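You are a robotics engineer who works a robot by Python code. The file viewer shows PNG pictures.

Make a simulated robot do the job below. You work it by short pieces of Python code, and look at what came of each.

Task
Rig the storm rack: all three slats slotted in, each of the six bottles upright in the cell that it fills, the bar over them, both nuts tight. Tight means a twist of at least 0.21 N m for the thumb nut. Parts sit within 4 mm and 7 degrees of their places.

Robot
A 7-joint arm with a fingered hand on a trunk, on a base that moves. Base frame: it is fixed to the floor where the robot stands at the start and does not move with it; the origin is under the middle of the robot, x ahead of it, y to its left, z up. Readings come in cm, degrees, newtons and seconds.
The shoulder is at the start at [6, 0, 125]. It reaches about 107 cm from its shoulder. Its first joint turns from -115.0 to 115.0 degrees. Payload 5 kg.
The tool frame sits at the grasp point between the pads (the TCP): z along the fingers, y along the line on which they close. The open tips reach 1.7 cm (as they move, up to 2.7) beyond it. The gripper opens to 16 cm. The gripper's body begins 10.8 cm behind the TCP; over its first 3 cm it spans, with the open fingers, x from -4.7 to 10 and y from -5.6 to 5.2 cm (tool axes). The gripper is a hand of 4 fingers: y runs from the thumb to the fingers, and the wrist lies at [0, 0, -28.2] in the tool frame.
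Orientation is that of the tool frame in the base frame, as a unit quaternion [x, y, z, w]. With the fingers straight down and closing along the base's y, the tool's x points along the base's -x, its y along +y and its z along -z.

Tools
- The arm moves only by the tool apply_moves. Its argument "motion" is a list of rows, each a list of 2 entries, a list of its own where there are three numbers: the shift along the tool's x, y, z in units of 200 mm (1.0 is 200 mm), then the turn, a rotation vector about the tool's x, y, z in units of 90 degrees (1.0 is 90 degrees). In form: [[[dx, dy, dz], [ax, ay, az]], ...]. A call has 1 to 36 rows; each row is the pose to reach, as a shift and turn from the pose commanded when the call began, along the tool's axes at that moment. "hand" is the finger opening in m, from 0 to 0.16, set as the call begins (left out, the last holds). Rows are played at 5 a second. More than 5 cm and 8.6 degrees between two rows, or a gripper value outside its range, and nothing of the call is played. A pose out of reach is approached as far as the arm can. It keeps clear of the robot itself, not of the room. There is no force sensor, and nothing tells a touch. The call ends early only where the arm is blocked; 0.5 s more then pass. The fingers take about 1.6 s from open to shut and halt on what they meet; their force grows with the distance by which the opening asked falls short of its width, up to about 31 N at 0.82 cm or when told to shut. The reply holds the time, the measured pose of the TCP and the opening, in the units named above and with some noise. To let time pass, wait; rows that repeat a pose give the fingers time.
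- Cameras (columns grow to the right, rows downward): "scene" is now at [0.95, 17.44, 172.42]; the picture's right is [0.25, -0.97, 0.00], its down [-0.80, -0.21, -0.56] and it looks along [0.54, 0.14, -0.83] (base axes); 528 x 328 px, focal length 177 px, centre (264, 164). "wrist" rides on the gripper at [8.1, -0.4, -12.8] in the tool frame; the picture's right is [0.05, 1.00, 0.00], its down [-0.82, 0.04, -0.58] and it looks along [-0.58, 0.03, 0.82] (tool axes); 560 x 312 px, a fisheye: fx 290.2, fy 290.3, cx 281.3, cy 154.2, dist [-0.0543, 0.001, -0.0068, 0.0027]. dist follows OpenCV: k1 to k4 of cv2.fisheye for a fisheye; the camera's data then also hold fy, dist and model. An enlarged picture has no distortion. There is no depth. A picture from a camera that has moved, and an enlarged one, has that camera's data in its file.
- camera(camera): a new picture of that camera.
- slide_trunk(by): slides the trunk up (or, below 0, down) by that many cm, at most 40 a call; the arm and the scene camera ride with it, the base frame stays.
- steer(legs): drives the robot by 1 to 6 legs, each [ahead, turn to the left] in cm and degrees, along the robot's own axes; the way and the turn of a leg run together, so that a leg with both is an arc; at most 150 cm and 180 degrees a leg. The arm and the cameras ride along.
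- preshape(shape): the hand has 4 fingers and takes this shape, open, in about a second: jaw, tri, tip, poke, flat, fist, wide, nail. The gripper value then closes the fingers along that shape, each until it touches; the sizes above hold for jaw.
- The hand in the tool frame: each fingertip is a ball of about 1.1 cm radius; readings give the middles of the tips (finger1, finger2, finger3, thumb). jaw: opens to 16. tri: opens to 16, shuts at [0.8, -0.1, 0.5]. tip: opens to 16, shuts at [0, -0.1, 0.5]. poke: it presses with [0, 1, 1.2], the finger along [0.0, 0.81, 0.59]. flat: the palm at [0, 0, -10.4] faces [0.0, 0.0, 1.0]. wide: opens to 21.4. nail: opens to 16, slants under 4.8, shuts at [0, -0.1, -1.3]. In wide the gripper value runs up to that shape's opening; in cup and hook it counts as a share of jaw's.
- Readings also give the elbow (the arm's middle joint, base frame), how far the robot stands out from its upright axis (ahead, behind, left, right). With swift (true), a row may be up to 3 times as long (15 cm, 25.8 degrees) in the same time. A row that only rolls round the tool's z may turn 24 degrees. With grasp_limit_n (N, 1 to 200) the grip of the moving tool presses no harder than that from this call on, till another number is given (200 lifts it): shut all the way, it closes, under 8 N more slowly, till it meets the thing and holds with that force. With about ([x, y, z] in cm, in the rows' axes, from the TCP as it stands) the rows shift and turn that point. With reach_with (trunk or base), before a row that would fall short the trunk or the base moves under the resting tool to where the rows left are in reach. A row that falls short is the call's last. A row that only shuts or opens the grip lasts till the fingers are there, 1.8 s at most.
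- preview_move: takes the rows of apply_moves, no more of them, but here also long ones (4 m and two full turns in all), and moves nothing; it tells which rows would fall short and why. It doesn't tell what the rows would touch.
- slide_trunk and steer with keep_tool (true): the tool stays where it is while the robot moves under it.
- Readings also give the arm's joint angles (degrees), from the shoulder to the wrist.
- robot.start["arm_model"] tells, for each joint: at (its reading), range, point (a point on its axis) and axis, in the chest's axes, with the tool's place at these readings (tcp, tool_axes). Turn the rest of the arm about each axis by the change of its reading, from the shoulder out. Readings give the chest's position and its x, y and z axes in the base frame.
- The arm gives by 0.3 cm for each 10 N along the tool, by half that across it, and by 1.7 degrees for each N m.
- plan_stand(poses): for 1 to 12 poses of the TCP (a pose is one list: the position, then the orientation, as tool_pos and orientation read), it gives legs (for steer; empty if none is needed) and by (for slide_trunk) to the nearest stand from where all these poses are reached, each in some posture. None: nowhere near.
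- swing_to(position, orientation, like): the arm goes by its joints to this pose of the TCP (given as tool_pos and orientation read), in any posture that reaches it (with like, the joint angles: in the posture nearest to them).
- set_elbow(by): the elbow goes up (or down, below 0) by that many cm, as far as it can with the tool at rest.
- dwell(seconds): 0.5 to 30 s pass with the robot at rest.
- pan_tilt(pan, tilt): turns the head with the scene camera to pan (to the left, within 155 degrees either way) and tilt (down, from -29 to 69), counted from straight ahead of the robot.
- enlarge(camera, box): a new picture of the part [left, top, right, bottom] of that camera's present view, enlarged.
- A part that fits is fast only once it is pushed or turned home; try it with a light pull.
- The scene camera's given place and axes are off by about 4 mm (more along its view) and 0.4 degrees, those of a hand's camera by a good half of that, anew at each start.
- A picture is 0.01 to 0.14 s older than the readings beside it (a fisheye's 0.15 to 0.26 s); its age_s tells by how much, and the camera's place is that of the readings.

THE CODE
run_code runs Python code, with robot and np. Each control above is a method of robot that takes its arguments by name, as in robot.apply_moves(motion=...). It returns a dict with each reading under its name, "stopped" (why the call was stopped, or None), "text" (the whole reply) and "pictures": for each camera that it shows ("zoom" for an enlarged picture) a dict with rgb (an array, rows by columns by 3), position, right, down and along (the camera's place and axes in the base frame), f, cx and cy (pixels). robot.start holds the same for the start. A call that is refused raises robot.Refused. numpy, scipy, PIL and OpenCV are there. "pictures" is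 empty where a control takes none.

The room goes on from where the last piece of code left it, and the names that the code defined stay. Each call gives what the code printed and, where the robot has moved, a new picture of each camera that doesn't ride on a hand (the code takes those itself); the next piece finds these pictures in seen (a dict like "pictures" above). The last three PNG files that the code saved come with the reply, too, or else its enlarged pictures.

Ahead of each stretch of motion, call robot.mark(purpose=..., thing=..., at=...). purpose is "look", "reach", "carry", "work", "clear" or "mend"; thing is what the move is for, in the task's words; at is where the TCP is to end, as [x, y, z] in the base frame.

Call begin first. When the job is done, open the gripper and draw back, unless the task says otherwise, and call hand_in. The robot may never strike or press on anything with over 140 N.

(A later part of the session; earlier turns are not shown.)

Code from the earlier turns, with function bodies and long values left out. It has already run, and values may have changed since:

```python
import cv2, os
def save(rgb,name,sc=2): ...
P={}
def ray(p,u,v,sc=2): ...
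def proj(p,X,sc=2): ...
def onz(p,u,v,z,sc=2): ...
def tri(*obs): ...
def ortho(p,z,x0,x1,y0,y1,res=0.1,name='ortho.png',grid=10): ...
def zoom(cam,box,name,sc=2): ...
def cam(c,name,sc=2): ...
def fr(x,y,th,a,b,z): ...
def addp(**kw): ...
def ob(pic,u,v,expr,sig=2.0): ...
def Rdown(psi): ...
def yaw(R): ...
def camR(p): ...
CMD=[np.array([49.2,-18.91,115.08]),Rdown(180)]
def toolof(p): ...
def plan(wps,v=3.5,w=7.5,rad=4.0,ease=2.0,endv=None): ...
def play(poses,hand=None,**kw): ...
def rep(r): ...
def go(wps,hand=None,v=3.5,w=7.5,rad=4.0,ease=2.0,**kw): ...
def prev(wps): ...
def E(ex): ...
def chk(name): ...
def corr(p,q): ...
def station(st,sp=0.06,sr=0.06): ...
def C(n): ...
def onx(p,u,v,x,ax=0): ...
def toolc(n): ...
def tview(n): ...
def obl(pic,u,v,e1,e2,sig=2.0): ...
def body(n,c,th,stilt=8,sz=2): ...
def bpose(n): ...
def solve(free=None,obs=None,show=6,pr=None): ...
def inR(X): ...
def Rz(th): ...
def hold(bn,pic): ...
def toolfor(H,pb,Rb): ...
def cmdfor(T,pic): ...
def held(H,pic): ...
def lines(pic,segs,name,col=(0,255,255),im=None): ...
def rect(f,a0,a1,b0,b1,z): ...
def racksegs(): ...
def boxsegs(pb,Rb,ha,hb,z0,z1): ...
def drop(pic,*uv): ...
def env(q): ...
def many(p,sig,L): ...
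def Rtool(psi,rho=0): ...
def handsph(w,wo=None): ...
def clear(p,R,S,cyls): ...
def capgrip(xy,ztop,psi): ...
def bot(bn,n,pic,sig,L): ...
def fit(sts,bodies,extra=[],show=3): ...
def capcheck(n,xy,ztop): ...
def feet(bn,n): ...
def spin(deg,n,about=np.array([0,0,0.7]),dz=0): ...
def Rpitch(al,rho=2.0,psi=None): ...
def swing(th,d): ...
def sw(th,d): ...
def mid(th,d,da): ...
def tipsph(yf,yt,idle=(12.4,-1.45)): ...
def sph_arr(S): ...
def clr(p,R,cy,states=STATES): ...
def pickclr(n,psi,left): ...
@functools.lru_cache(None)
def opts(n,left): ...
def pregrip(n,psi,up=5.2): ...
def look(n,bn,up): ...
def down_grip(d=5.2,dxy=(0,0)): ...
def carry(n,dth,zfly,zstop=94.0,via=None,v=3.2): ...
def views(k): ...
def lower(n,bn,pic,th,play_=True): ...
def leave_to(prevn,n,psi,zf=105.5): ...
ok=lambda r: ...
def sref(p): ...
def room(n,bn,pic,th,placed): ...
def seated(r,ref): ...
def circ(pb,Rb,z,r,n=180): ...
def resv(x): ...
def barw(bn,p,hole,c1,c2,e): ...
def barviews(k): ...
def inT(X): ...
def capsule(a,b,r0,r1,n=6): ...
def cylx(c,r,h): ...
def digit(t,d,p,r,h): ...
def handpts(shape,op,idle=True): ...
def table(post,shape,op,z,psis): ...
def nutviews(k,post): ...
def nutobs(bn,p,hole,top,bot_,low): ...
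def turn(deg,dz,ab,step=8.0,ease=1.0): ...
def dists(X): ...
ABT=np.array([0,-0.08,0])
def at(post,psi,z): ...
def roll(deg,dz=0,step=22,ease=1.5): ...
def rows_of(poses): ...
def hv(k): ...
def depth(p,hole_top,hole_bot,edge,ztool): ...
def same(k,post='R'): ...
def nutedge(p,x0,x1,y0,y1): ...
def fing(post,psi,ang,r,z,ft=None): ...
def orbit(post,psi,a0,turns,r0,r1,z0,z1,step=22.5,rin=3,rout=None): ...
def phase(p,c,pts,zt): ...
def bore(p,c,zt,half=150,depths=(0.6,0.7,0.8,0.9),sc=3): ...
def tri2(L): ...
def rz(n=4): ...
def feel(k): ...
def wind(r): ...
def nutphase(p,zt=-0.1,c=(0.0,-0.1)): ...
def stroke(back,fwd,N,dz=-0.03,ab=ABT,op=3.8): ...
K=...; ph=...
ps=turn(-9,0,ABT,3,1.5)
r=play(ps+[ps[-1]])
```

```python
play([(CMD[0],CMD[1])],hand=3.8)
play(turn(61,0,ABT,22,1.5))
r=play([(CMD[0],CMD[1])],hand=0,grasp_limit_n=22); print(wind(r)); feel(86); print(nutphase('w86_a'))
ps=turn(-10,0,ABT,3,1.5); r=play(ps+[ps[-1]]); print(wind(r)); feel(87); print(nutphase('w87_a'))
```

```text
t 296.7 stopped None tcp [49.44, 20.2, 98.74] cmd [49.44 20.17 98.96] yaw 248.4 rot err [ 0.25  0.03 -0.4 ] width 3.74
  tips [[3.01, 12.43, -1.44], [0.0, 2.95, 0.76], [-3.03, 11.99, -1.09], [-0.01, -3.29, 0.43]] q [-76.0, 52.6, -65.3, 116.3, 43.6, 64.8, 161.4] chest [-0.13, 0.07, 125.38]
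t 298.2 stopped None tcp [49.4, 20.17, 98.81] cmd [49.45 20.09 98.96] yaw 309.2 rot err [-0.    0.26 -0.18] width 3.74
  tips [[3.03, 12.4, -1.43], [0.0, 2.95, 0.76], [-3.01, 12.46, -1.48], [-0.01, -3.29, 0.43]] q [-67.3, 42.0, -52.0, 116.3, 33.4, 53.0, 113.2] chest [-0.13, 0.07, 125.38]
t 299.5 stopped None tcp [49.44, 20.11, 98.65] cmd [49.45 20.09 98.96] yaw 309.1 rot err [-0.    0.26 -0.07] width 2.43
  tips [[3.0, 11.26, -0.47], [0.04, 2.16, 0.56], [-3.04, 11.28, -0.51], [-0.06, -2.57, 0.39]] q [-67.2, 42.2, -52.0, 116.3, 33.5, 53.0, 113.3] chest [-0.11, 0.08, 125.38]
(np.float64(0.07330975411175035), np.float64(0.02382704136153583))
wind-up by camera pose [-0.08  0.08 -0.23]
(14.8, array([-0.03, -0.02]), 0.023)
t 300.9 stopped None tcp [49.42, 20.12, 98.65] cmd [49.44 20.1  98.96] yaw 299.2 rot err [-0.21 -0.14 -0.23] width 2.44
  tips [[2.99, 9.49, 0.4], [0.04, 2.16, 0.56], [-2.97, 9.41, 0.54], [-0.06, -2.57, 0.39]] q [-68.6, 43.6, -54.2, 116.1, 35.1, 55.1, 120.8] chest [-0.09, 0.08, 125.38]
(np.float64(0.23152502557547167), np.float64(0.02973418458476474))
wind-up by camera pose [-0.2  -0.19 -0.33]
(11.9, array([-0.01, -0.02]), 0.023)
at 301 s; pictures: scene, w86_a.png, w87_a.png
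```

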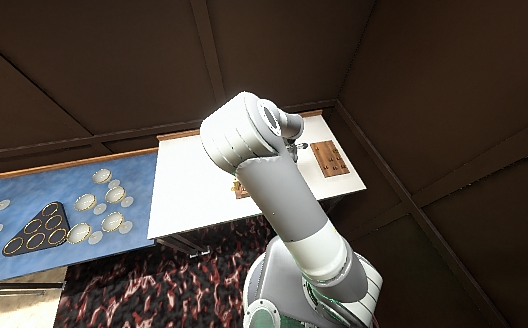

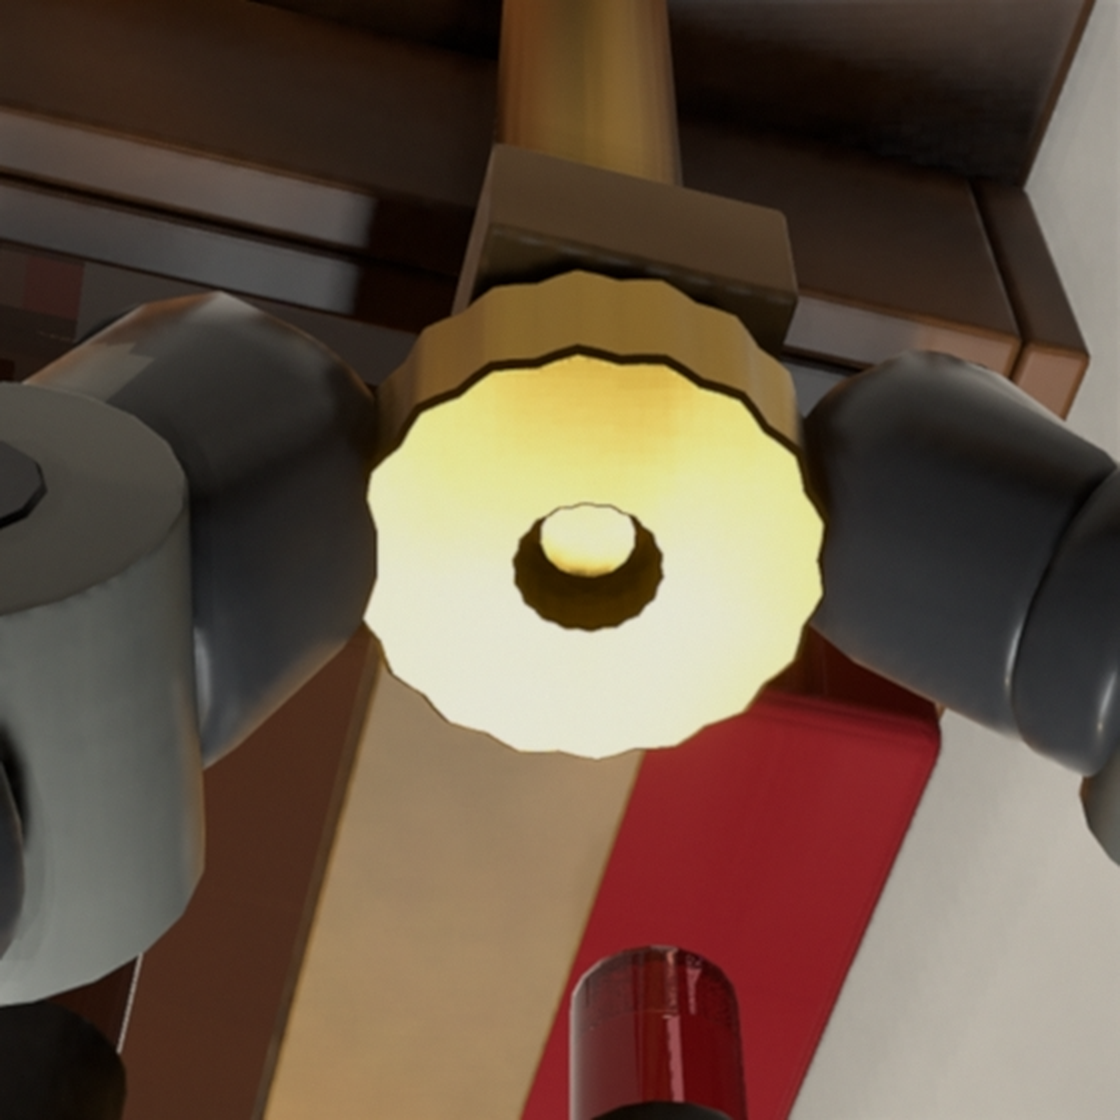

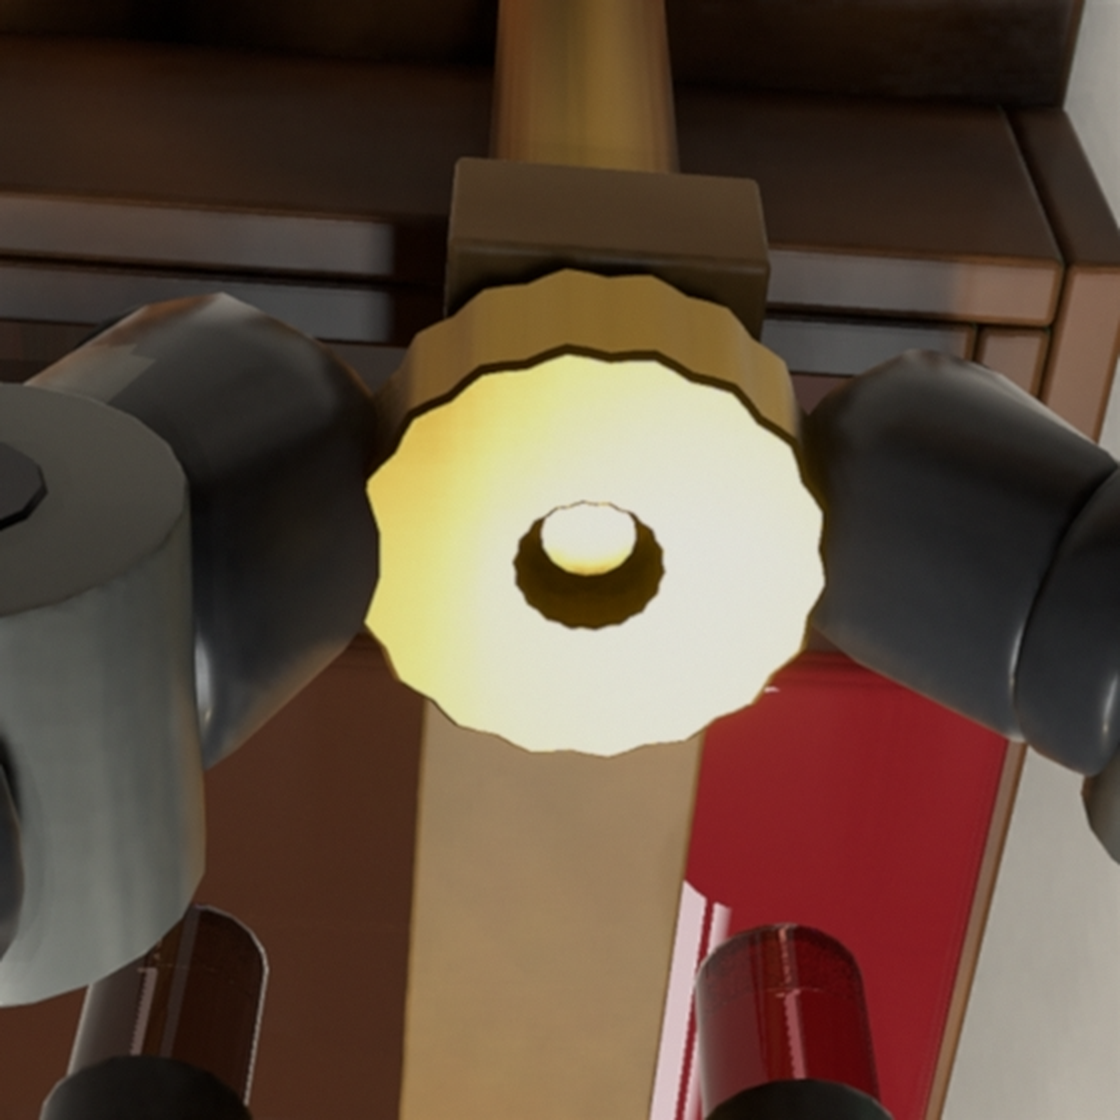

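```python
def nudge(deg,k):
    global ph
    ps=turn(-deg,0,ABT,4,1.5); r=play(ps); w,off=wind(r); feel(k); p2=nutphase('w%d_a'%k); slip=(ph-p2[0]+3)%20-3; ph=p2[0]; print('   step',deg,'slip %.1f wind-up %.2f off %.2f'%(slip,w,off),p2); return slip,w,off
ph=11.9
slip,w,off=nudge(13,88)
if slip<9 and w<0.7 and off<0.3: slip,w,off=nudge(13,89)
```

```text
t 302.2 stopped None tcp [49.44, 20.06, 98.63] cmd [49.43 20.12 98.96] yaw 286.4 rot err [-0.11  0.23 -0.42] width 2.44
  tips [[2.99, 9.49, 0.4], [0.04, 2.16, 0.56], [-2.97, 9.41, 0.54], [-0.04, -2.34, 0.39]] q [-70.8, 45.8, -57.2, 116.1, 37.5, 57.2, 131.1] chest [-0.12, 0.05, 125.38]
wind-up by camera pose [-0.04  0.09 -0.39]
   step 13 slip 6.5 wind-up 0.42 off 0.06 (5.4, array([-0.12, -0.03]), 0.024)
t 303.3 stopped None tcp [49.44, 20.12, 98.65] cmd [49.43 20.13 98.96] yaw 273.4 rot err [-0.    0.16 -0.4 ] width 2.4
  tips [[2.99, 9.49, 0.4], [0.03, 2.09, 0.63], [-2.97, 9.41, 0.54], [-0.04, -2.34, 0.39]] q [-72.7, 48.1, -60.1, 116.2, 39.7, 59.7, 141.3] chest [-0.13, 0.07, 125.38]
wind-up by camera pose [-0.06  0.2  -0.53]
   step 13 slip 9.7 wind-up 0.40 off 0.02 (15.7, array([ 0.04, -0.04]), 0.024)
at 303 s; pictures: scene, w88_a.png, w89_a.png
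```

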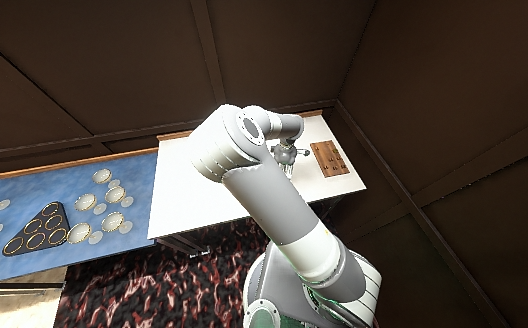

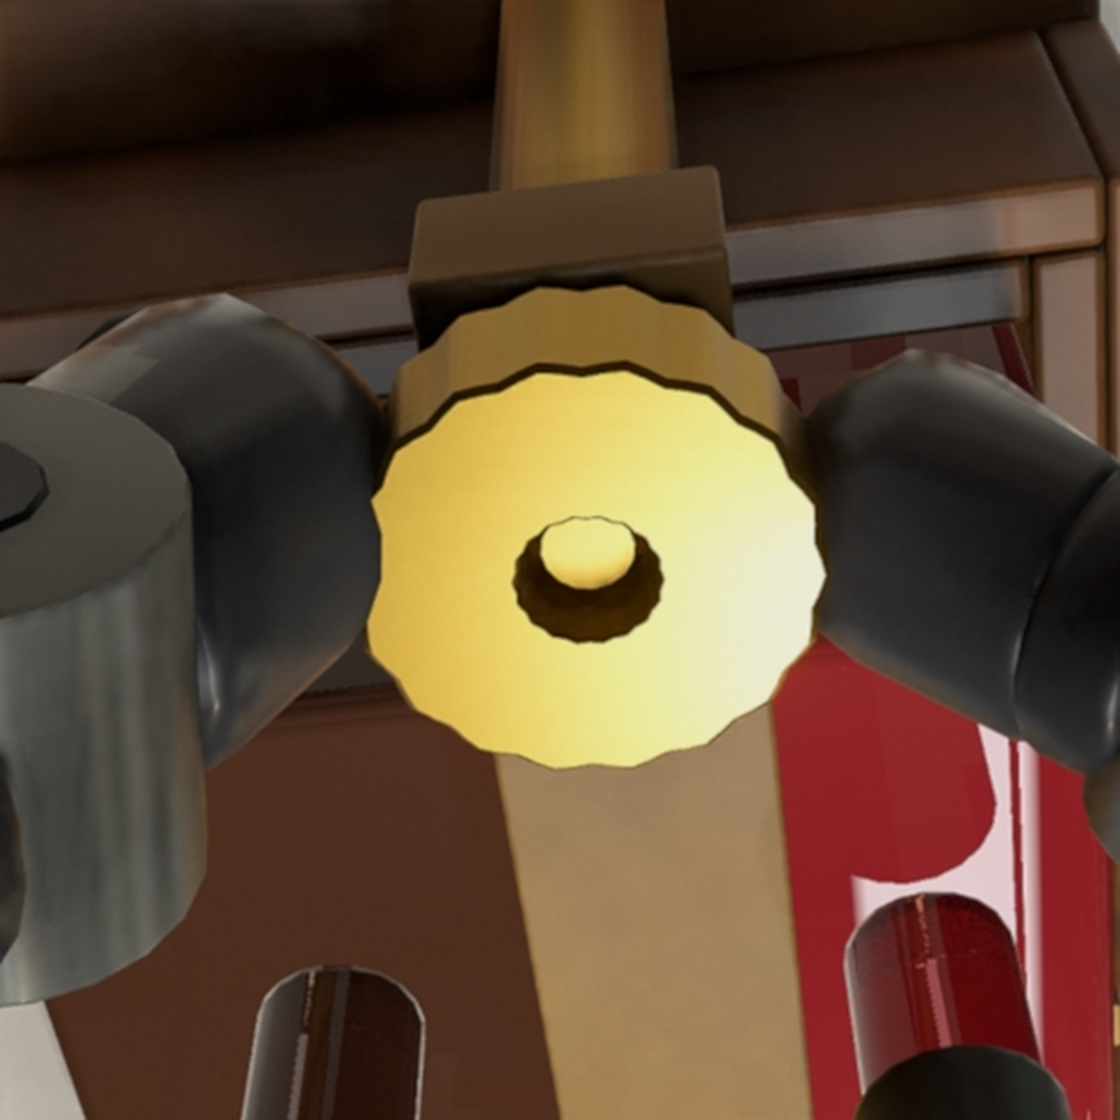

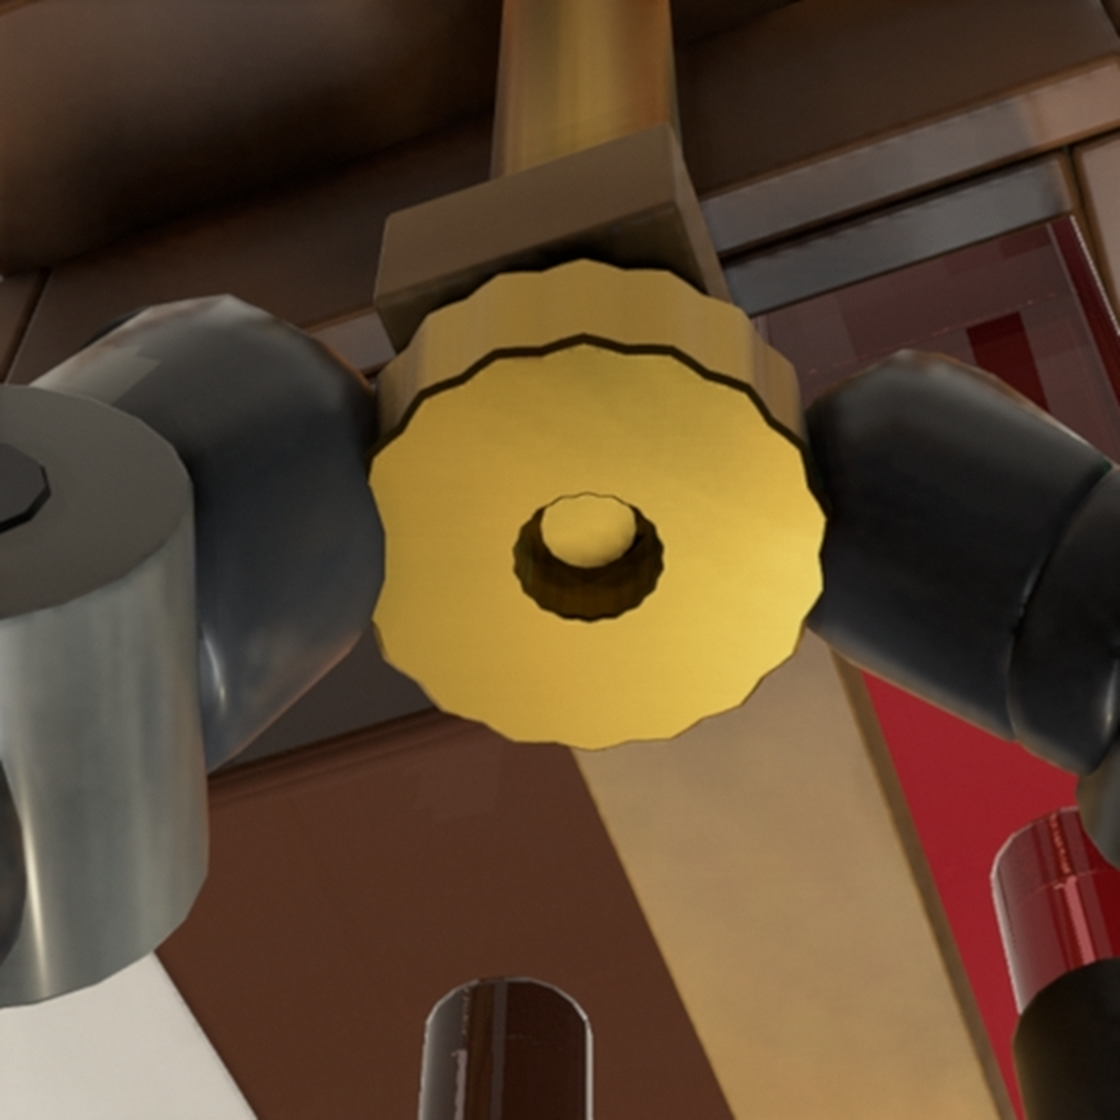

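```python
play([(CMD[0],CMD[1])],hand=3.8)
play(turn(50,0.05,ABT,22,1.5))
r=play([(CMD[0],CMD[1])],hand=0,grasp_limit_n=200); print(wind(r)); feel(90); ph=nutphase('w90_a')[0]; print(ph)
slip,w,off=nudge(14,91)
slip,w,off=nudge(14,92)
```

```text
t 304.7 stopped None tcp [49.44, 20.12, 98.67] cmd [49.43 20.13 98.96] yaw 273.1 rot err [-0.08  0.08 -0.08] width 3.71
  tips [[3.0, 12.16, -1.28], [0.03, 2.88, 0.61], [-2.93, 12.34, -1.27], [-0.02, -3.1, 0.37]] q [-72.8, 48.1, -60.1, 116.2, 39.9, 59.7, 141.5] chest [-0.13, 0.07, 125.38]
t 306.0 stopped None tcp [49.51, 20.1, 98.75] cmd [49.46 20.07 99.01] yaw 323.1 rot err [ 0.07  0.22 -0.06] width 3.71
  tips [[2.95, 12.43, -1.56], [0.03, 2.88, 0.61], [-3.0, 12.38, -1.46], [-0.02, -3.1, 0.37]] q [-64.7, 40.1, -48.5, 116.3, 30.7, 50.8, 102.5] chest [-0.13, 0.05, 125.38]
t 307.3 stopped None tcp [49.41, 20.13, 98.66] cmd [49.46 20.07 99.01] yaw 323.1 rot err [-0.04  0.25 -0.06] width 2.56
  tips [[2.99, 11.12, -0.44], [-0.09, 2.26, 0.6], [-2.92, 11.27, -0.48], [0.09, -2.34, 0.23]] q [-64.7, 40.3, -48.4, 116.2, 30.7, 50.8, 102.5] chest [-0.12, 0.08, 125.38]
(np.float64(0.05766765399886856), np.float64(0.07705282877758064))
wind-up by camera pose [-0.2   0.15 -0.15]
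5.2
t 308.7 stopped None tcp [49.41, 20.17, 98.66] cmd [49.45 20.09 99.01] yaw 309.4 rot err [-0.1  -0.21 -0.43] width 2.51
  tips [[2.95, 10.55, 0.01], [0.02, 2.13, 0.58], [-3.01, 9.47, 0.39], [0.09, -2.34, 0.23]] q [-66.9, 42.1, -51.6, 116.1, 33.3, 53.4, 113.0] chest [-0.11, 0.12, 125.38]
wind-up by camera pose [-0.23 -0.4  -0.5 ]
   step 14 slip 9.7 wind-up 0.43 off 0.09 (15.5, array([0.15, 0.01]), 0.024)
t 310.0 stopped None tcp [49.48, 20.24, 98.65] cmd [49.44 20.1  99.01] yaw 295.6 rot err [-0.16 -0.04 -0.58] width 2.52
  tips [[2.95, 10.55, 0.01], [0.02, 2.13, 0.58], [-3.01, 9.47, 0.39], [0.09, -2.34, 0.23]] q [-69.1, 44.1, -54.9, 116.2, 35.9, 55.6, 123.7] chest [-0.1, 0.1, 125.38]
wind-up by camera pose [-0.15 -0.25 -0.67]
   step 14 slip 8.3 wind-up 0.58 off 0.14 (7.2, array([ 0.03, -0.03]), 0.023)
at 310 s; pictures: scene, w90_a.png, w91_a.png, w92_a.png
```

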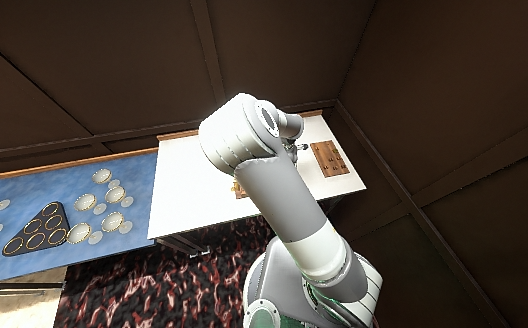

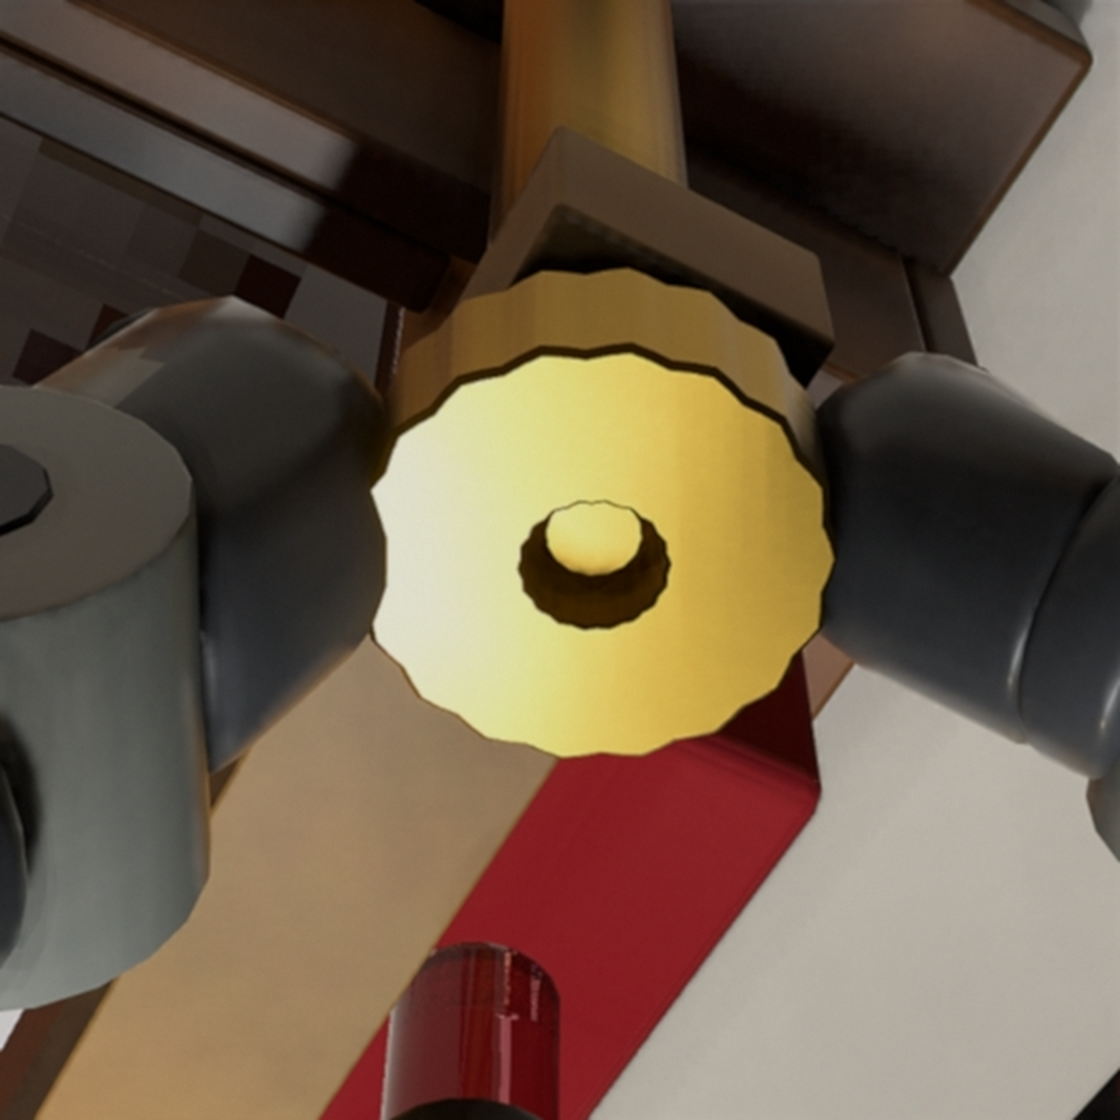

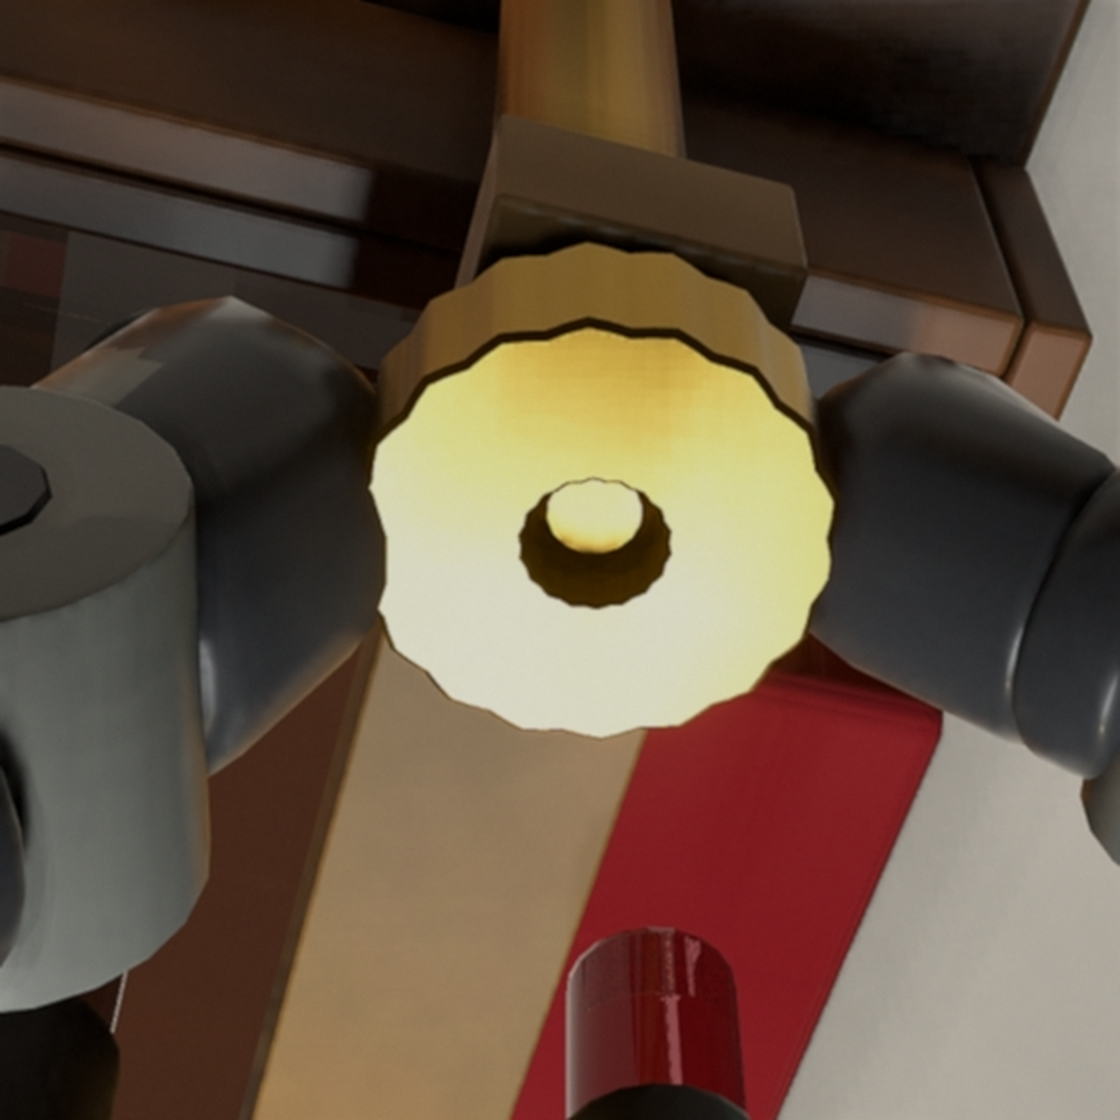

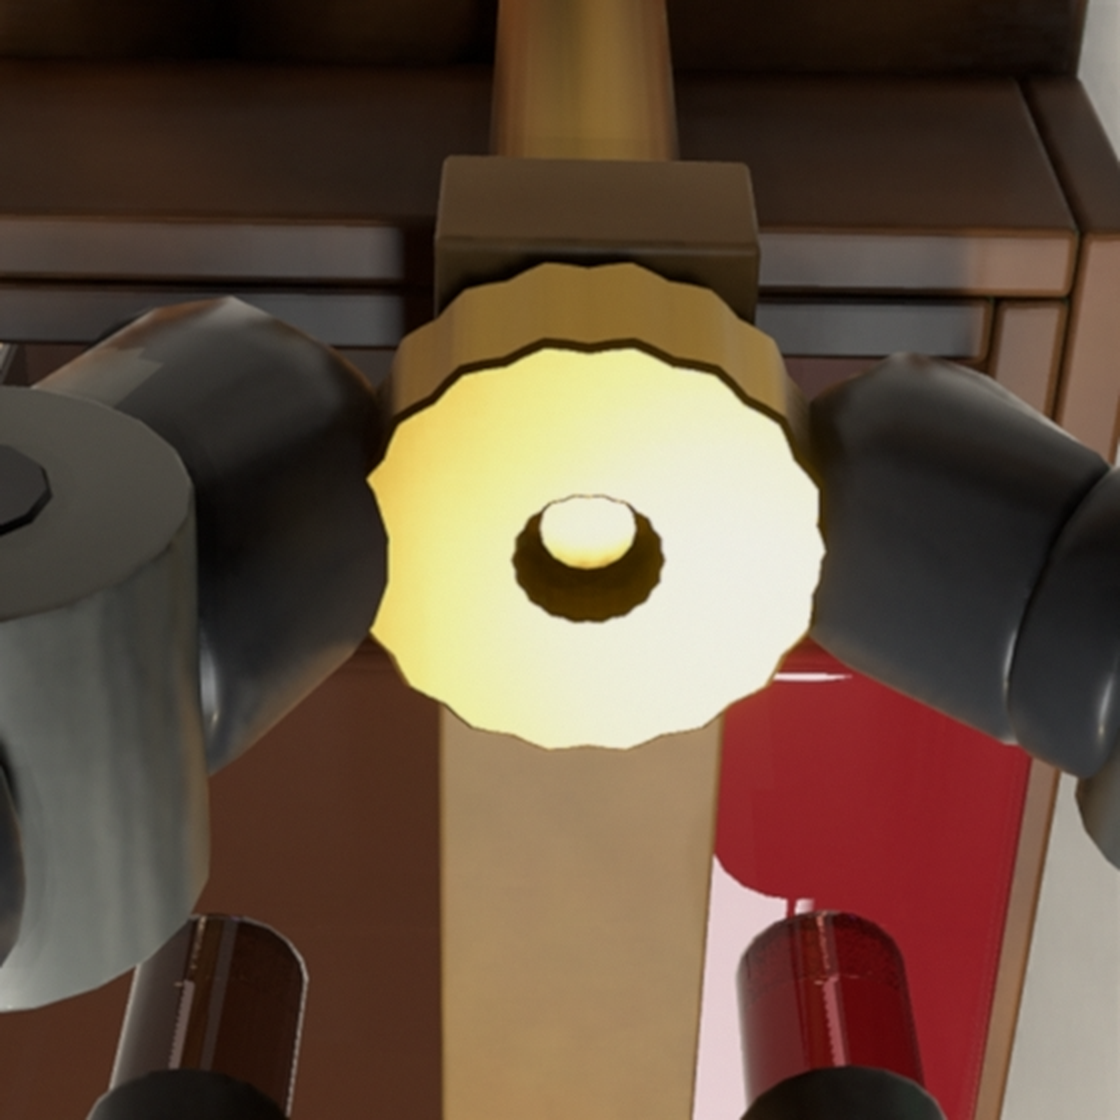

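```python
slip,w,off=nudge(17,93)
```

```text
t 311.4 stopped None tcp [49.45, 20.29, 98.66] cmd [49.43 20.13 99.01] yaw 278.5 rot err [-0.01  0.16 -0.51] width 2.5
  tips [[2.95, 10.55, 0.01], [0.02, 2.13, 0.58], [-3.01, 9.47, 0.39], [0.09, -2.34, 0.23]] q [-72.1, 46.9, -58.9, 116.4, 38.9, 58.4, 137.3] chest [-0.08, 0.09, 125.38]
wind-up by camera pose [ 0.04  0.04 -0.64]
   step 17 slip 2.7 wind-up 0.51 off 0.16 (4.5, array([ 0.07, -0.05]), 0.023)
at 311 s; pictures: scene, w93_a.png
```

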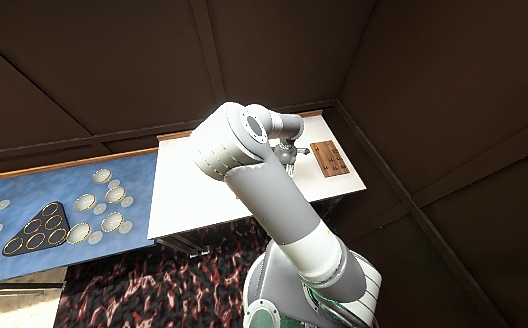

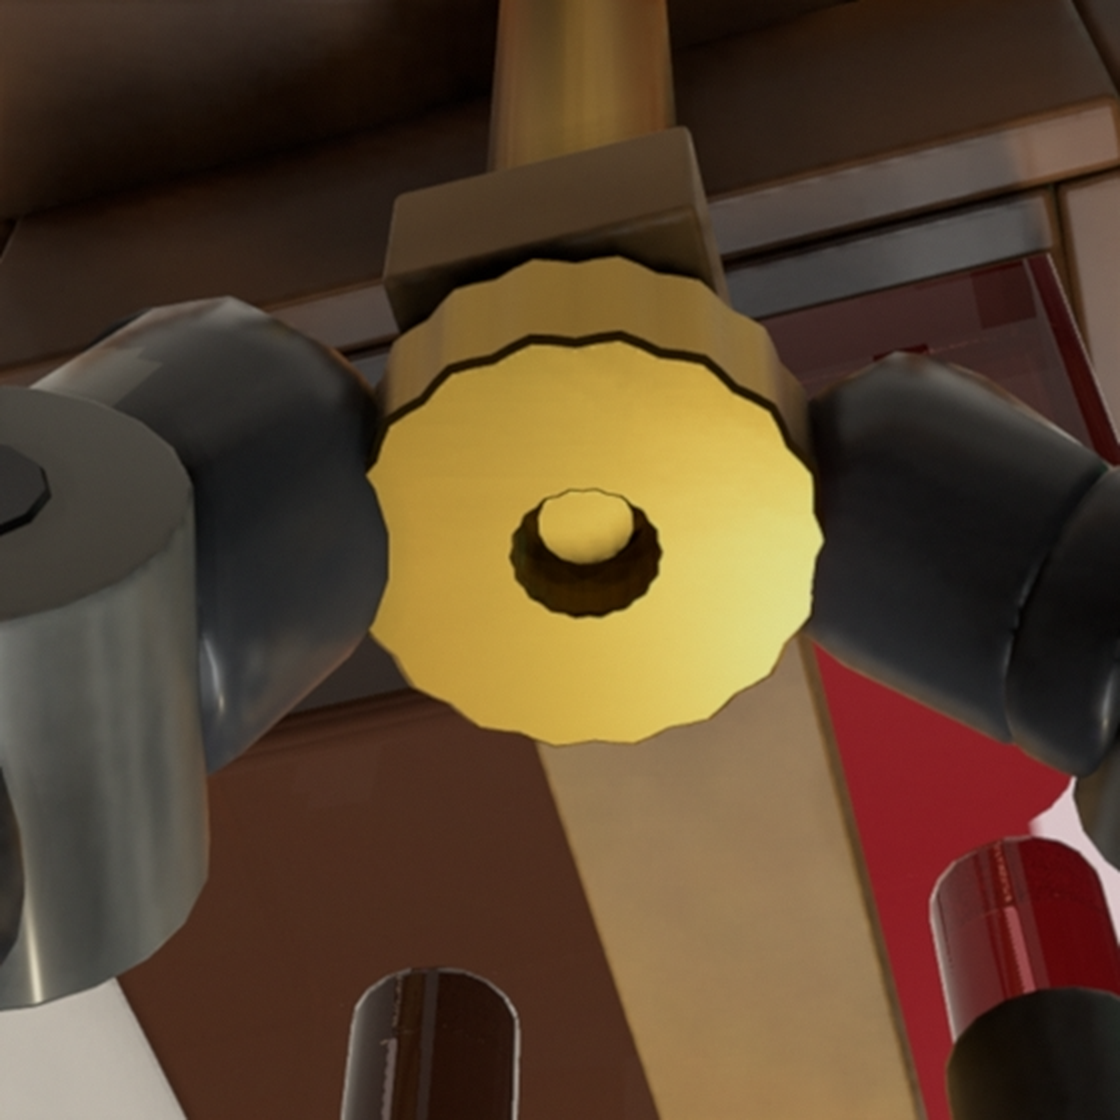

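```python
def bgpic(k): zoom('wrist',[170,0,390,110],'w%d_g'%k)
def spring(a,b,zplane=9.0):
    """turn about the tool's z between two pictures, from fixed things in view"""
    A=cv2.cvtColor(P[a]['rgb'],cv2.COLOR_RGB2GRAY); B=cv2.cvtColor(P[b]['rgb'],cv2.COLOR_RGB2GRAY); t=tview(a)
    m=np.zeros_like(A); m[5:int(A.shape[0]*0.62),5:-5]=255
    p=cv2.goodFeaturesToTrack(A,200,0.02,8,mask=m,blockSize=7); q,st,er=cv2.calcOpticalFlowPyrLK(A,B,p,None,winSize=(25,25),maxLevel=3); p=p[st[:,0]==1,0]; q=q[st[:,0]==1,0]
    X=np.array([onz(t,*((u+0.5)*2),zplane)[:2] for u in p]); Y=np.array([onz(t,*((u+0.5)*2),zplane)[:2] for u in q])
    M,inl=cv2.estimateAffinePartial2D(X.astype(np.float32),Y.astype(np.float32),ransacReprojThreshold=0.03); return round(float(-np.degrees(np.arctan2(M[1,0],M[0,0]))),2),int(inl.sum()),len(X)
bgpic(93)
r=play([(CMD[0],CMD[1])],hand=3.8); print(wind(r)); feel(94); bgpic(94); print(nutphase('w94_a'), spring('w93_g','w94_g',10.5))
```

```text
t 312.9 stopped None tcp [49.37, 20.3, 98.9] cmd [49.43 20.13 99.01] yaw 278.2 rot err [ 0.    0.   -0.19] width 3.91
  tips [[3.02, 12.16, -1.09], [0.0, 2.92, 0.62], [-2.92, 12.14, -1.13], [0.03, -3.25, 0.39]] q [-72.3, 46.9, -59.1, 116.5, 38.8, 58.6, 137.7] chest [-0.13, 0.07, 125.38]
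(np.float64(0.1885478220732591), np.float64(0.18358373653528012))
wind-up by camera pose [-0.08  0.02 -0.27]
(4.3, array([ 0.18, -0.23]), 0.023) (1.97, 16, 20)
at 313 s; pictures: scene, w93_g.png, w94_a.png, w94_g.png
```

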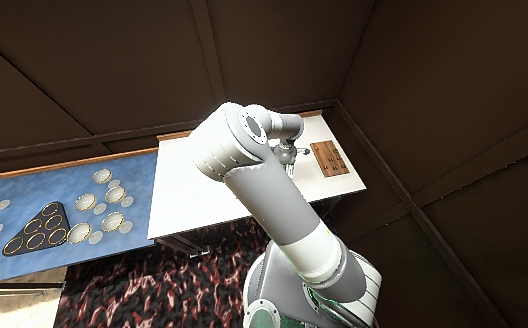

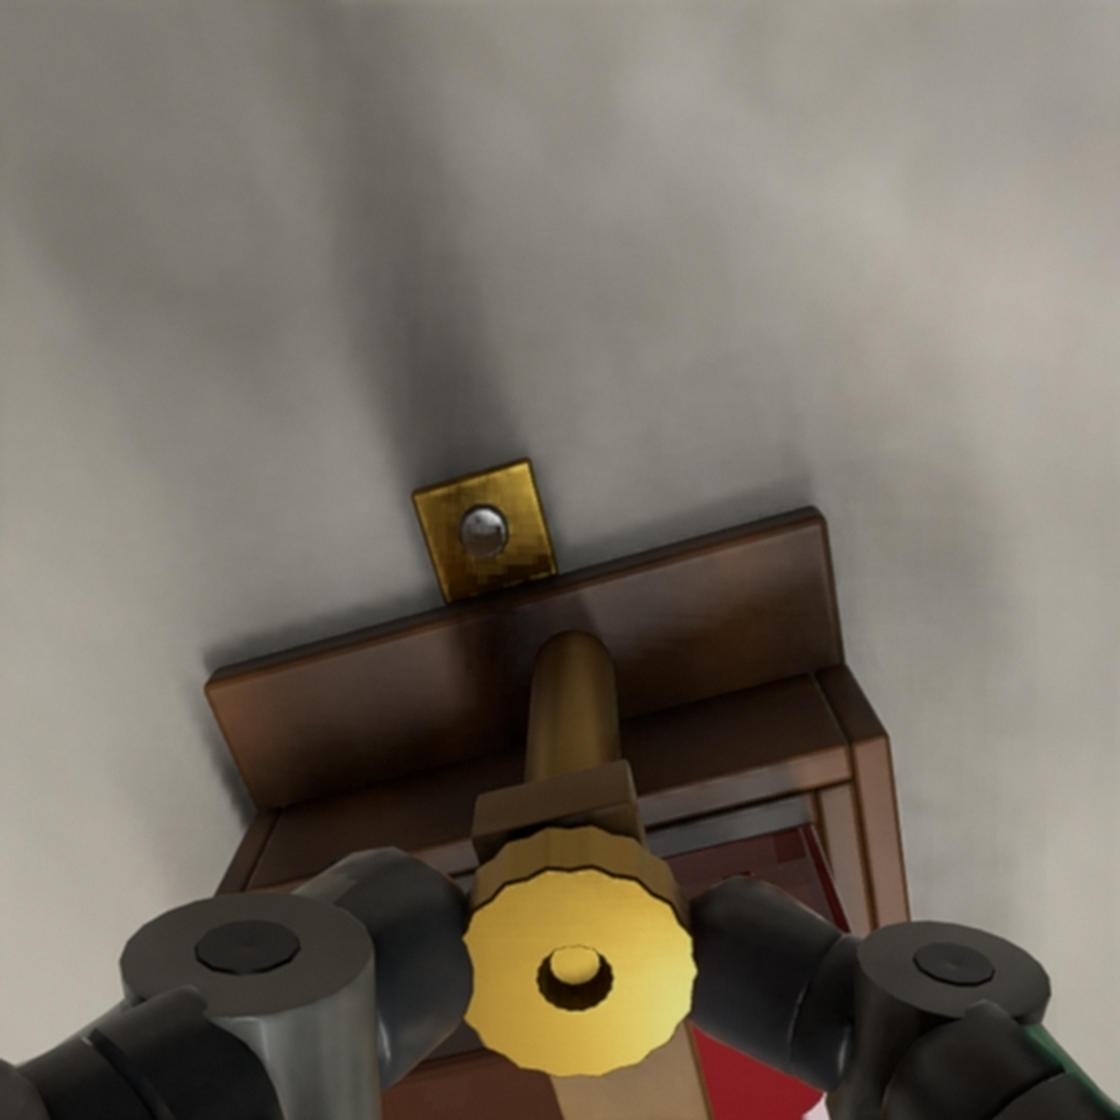

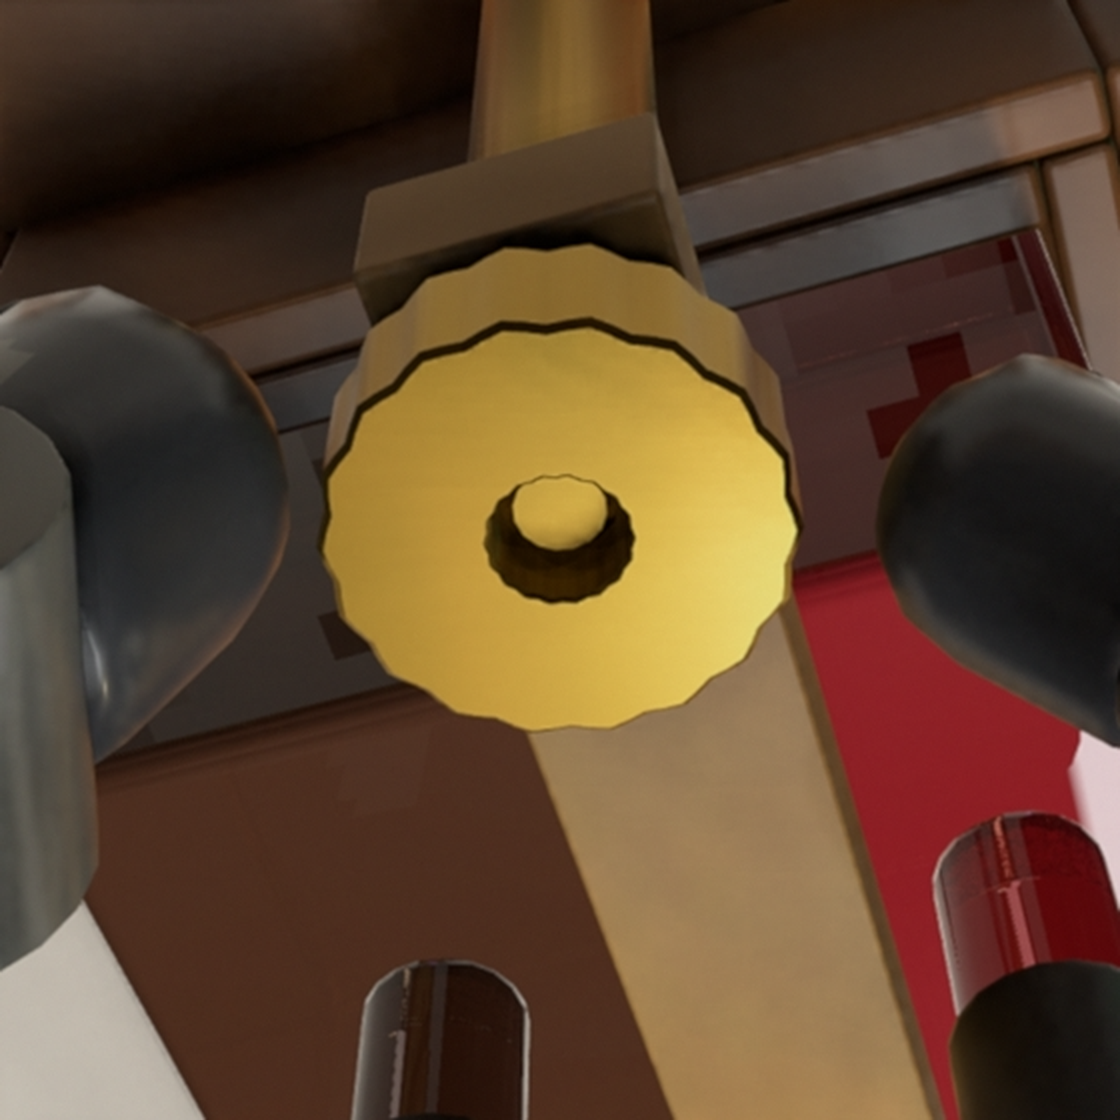

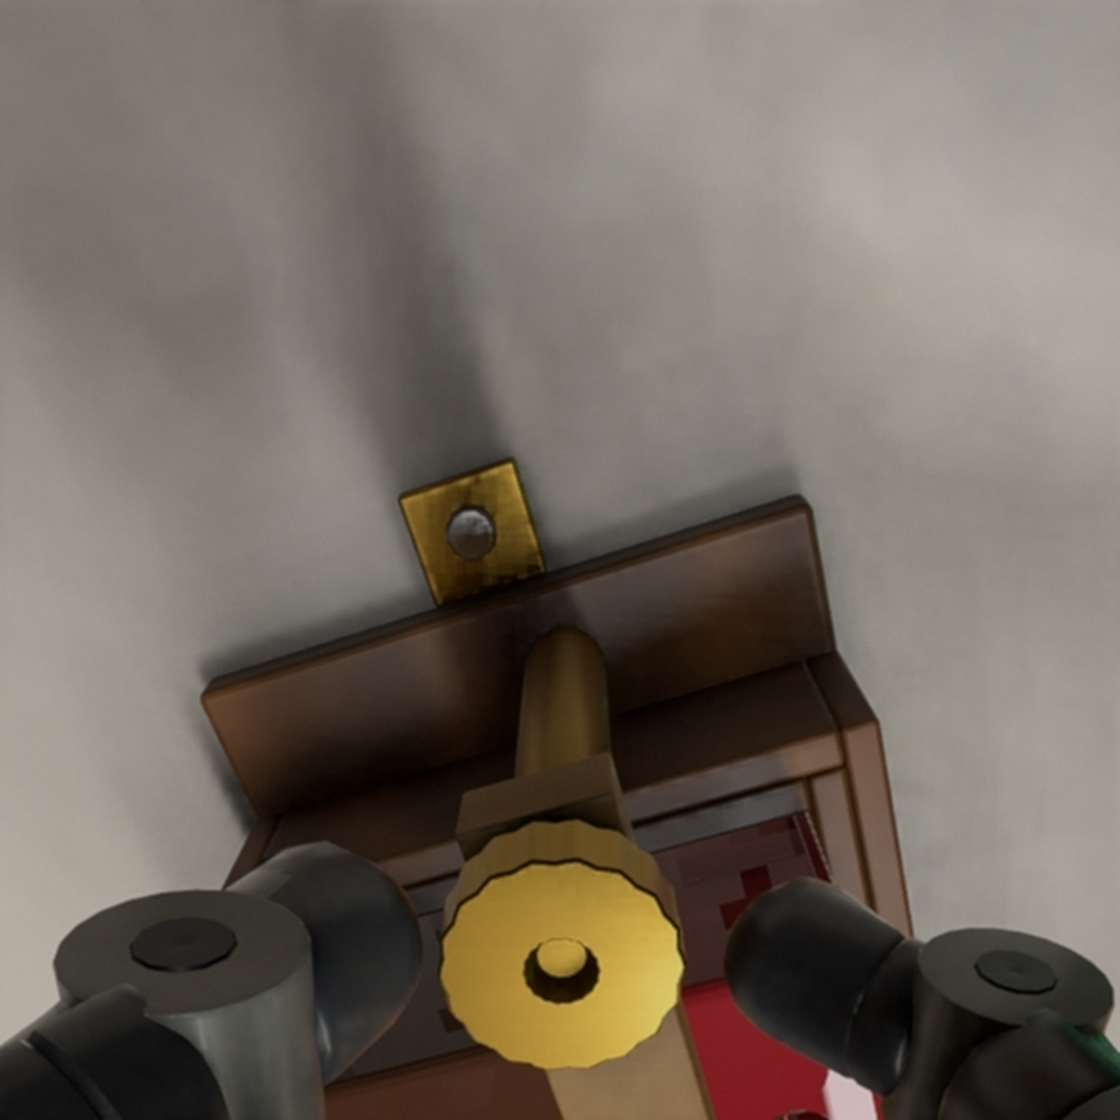

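```python
def nudge(deg,k):
    global ph
    ps=turn(-deg,0,ABT,5,1.5); r=play(ps+[ps[-1]]); w,off=wind(r); feel(k); p2=nutphase('w%d_a'%k); slip=(ph-p2[0]+2)%20-2; ph=p2[0]; print('   step',deg,'slip %.1f wind-up %.2f off %.2f'%(slip,w,off),p2); return slip,w,off
play(turn(50,0.1,ABT,22,1.5))
r=play([(CMD[0],CMD[1])]*10,hand=0,grasp_limit_n=200); print(wind(r)); feel(95); ph=nutphase('w95_a')[0]; print(ph)
for k in(96,97,98):
    slip,w,off=nudge(16,k)
    if w>0.85 or off>0.35: break
```

```text
t 314.1 stopped None tcp [49.27, 20.1, 98.89] cmd [49.47 20.07 99.11] yaw 328.3 rot err [-0.16  0.28 -0.31] width 3.91
  tips [[3.03, 12.44, -1.6], [0.0, 2.92, 0.62], [-3.0, 12.09, -1.18], [0.03, -3.25, 0.39]] q [-64.0, 39.2, -47.3, 116.5, 29.4, 50.0, 98.8] chest [-0.13, 0.07, 125.38]
t 317.1 stopped None tcp [49.43, 20.05, 98.9] cmd [49.47 20.07 99.11] yaw 328.0 rot err [-0.3   0.2   0.05] width 2.63
  tips [[3.05, 9.42, 0.52], [0.04, 2.08, 0.5], [-2.95, 9.46, 0.38], [0.03, -2.53, 0.32]] q [-64.0, 39.3, -47.3, 116.5, 29.4, 50.1, 99.1] chest [-0.13, 0.09, 125.38]
(np.float64(-0.04821915437107466), np.float64(0.044436660319325985))
wind-up by camera pose [-0.14  0.18 -0.05]
14.2
t 318.4 stopped None tcp [49.34, 20.18, 98.85] cmd [49.45 20.08 99.11] yaw 312.7 rot err [-0.3  -0.12 -0.71] width 2.61
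  tips [[3.05, 9.42, 0.52], [0.04, 2.08, 0.5], [-2.95, 9.46, 0.38], [0.03, -2.53, 0.32]] q [-66.5, 41.3, -50.8, 116.2, 32.2, 52.9, 110.7] chest [-0.08, 0.07, 125.41]
wind-up by camera pose [-0.2  -0.22 -0.78]
   step 16 slip 17.7 wind-up 0.71 off 0.15 (16.5, array([ 0.4 , -0.05]), 0.024)
t 319.7 stopped None tcp [49.4, 20.19, 98.94] cmd [49.44 20.1  99.11] yaw 296.8 rot err [ 0.    0.   -0.82] width 2.56
  tips [[3.05, 9.42, 0.52], [0.04, 2.08, 0.5], [-2.95, 9.46, 0.38], [0.0, -2.43, 0.27]] q [-69.2, 43.6, -54.7, 116.4, 35.5, 55.1, 123.2] chest [-0.05, 0.05, 125.41]
wind-up by camera pose [ 0.04 -0.17 -0.67]
   step 16 slip 4.6 wind-up 0.82 off 0.10 (11.9, array([ 0.23, -0.08]), 0.022)
t 321.0 stopped None tcp [49.42, 20.18, 98.97] cmd [49.43 20.12 99.11] yaw 280.9 rot err [-0.18  0.15 -0.87] width 2.56
  tips [[3.05, 9.42, 0.52], [0.04, 2.08, 0.5], [-2.95, 9.46, 0.38], [0.0, -2.5, 0.38]] q [-71.6, 46.5, -58.4, 116.1, 37.8, 58.5, 135.7] chest [-0.05, 0.05, 125.42]
wind-up by camera pose [-0.19  0.13 -0.99]
   step 16 slip 3.3 wind-up 0.87 off 0.06 (8.6, array([ 0.2 , -0.09]), 0.022)
at 321 s; pictures: scene, w96_a.png, w97_a.png, w98_a.png
```

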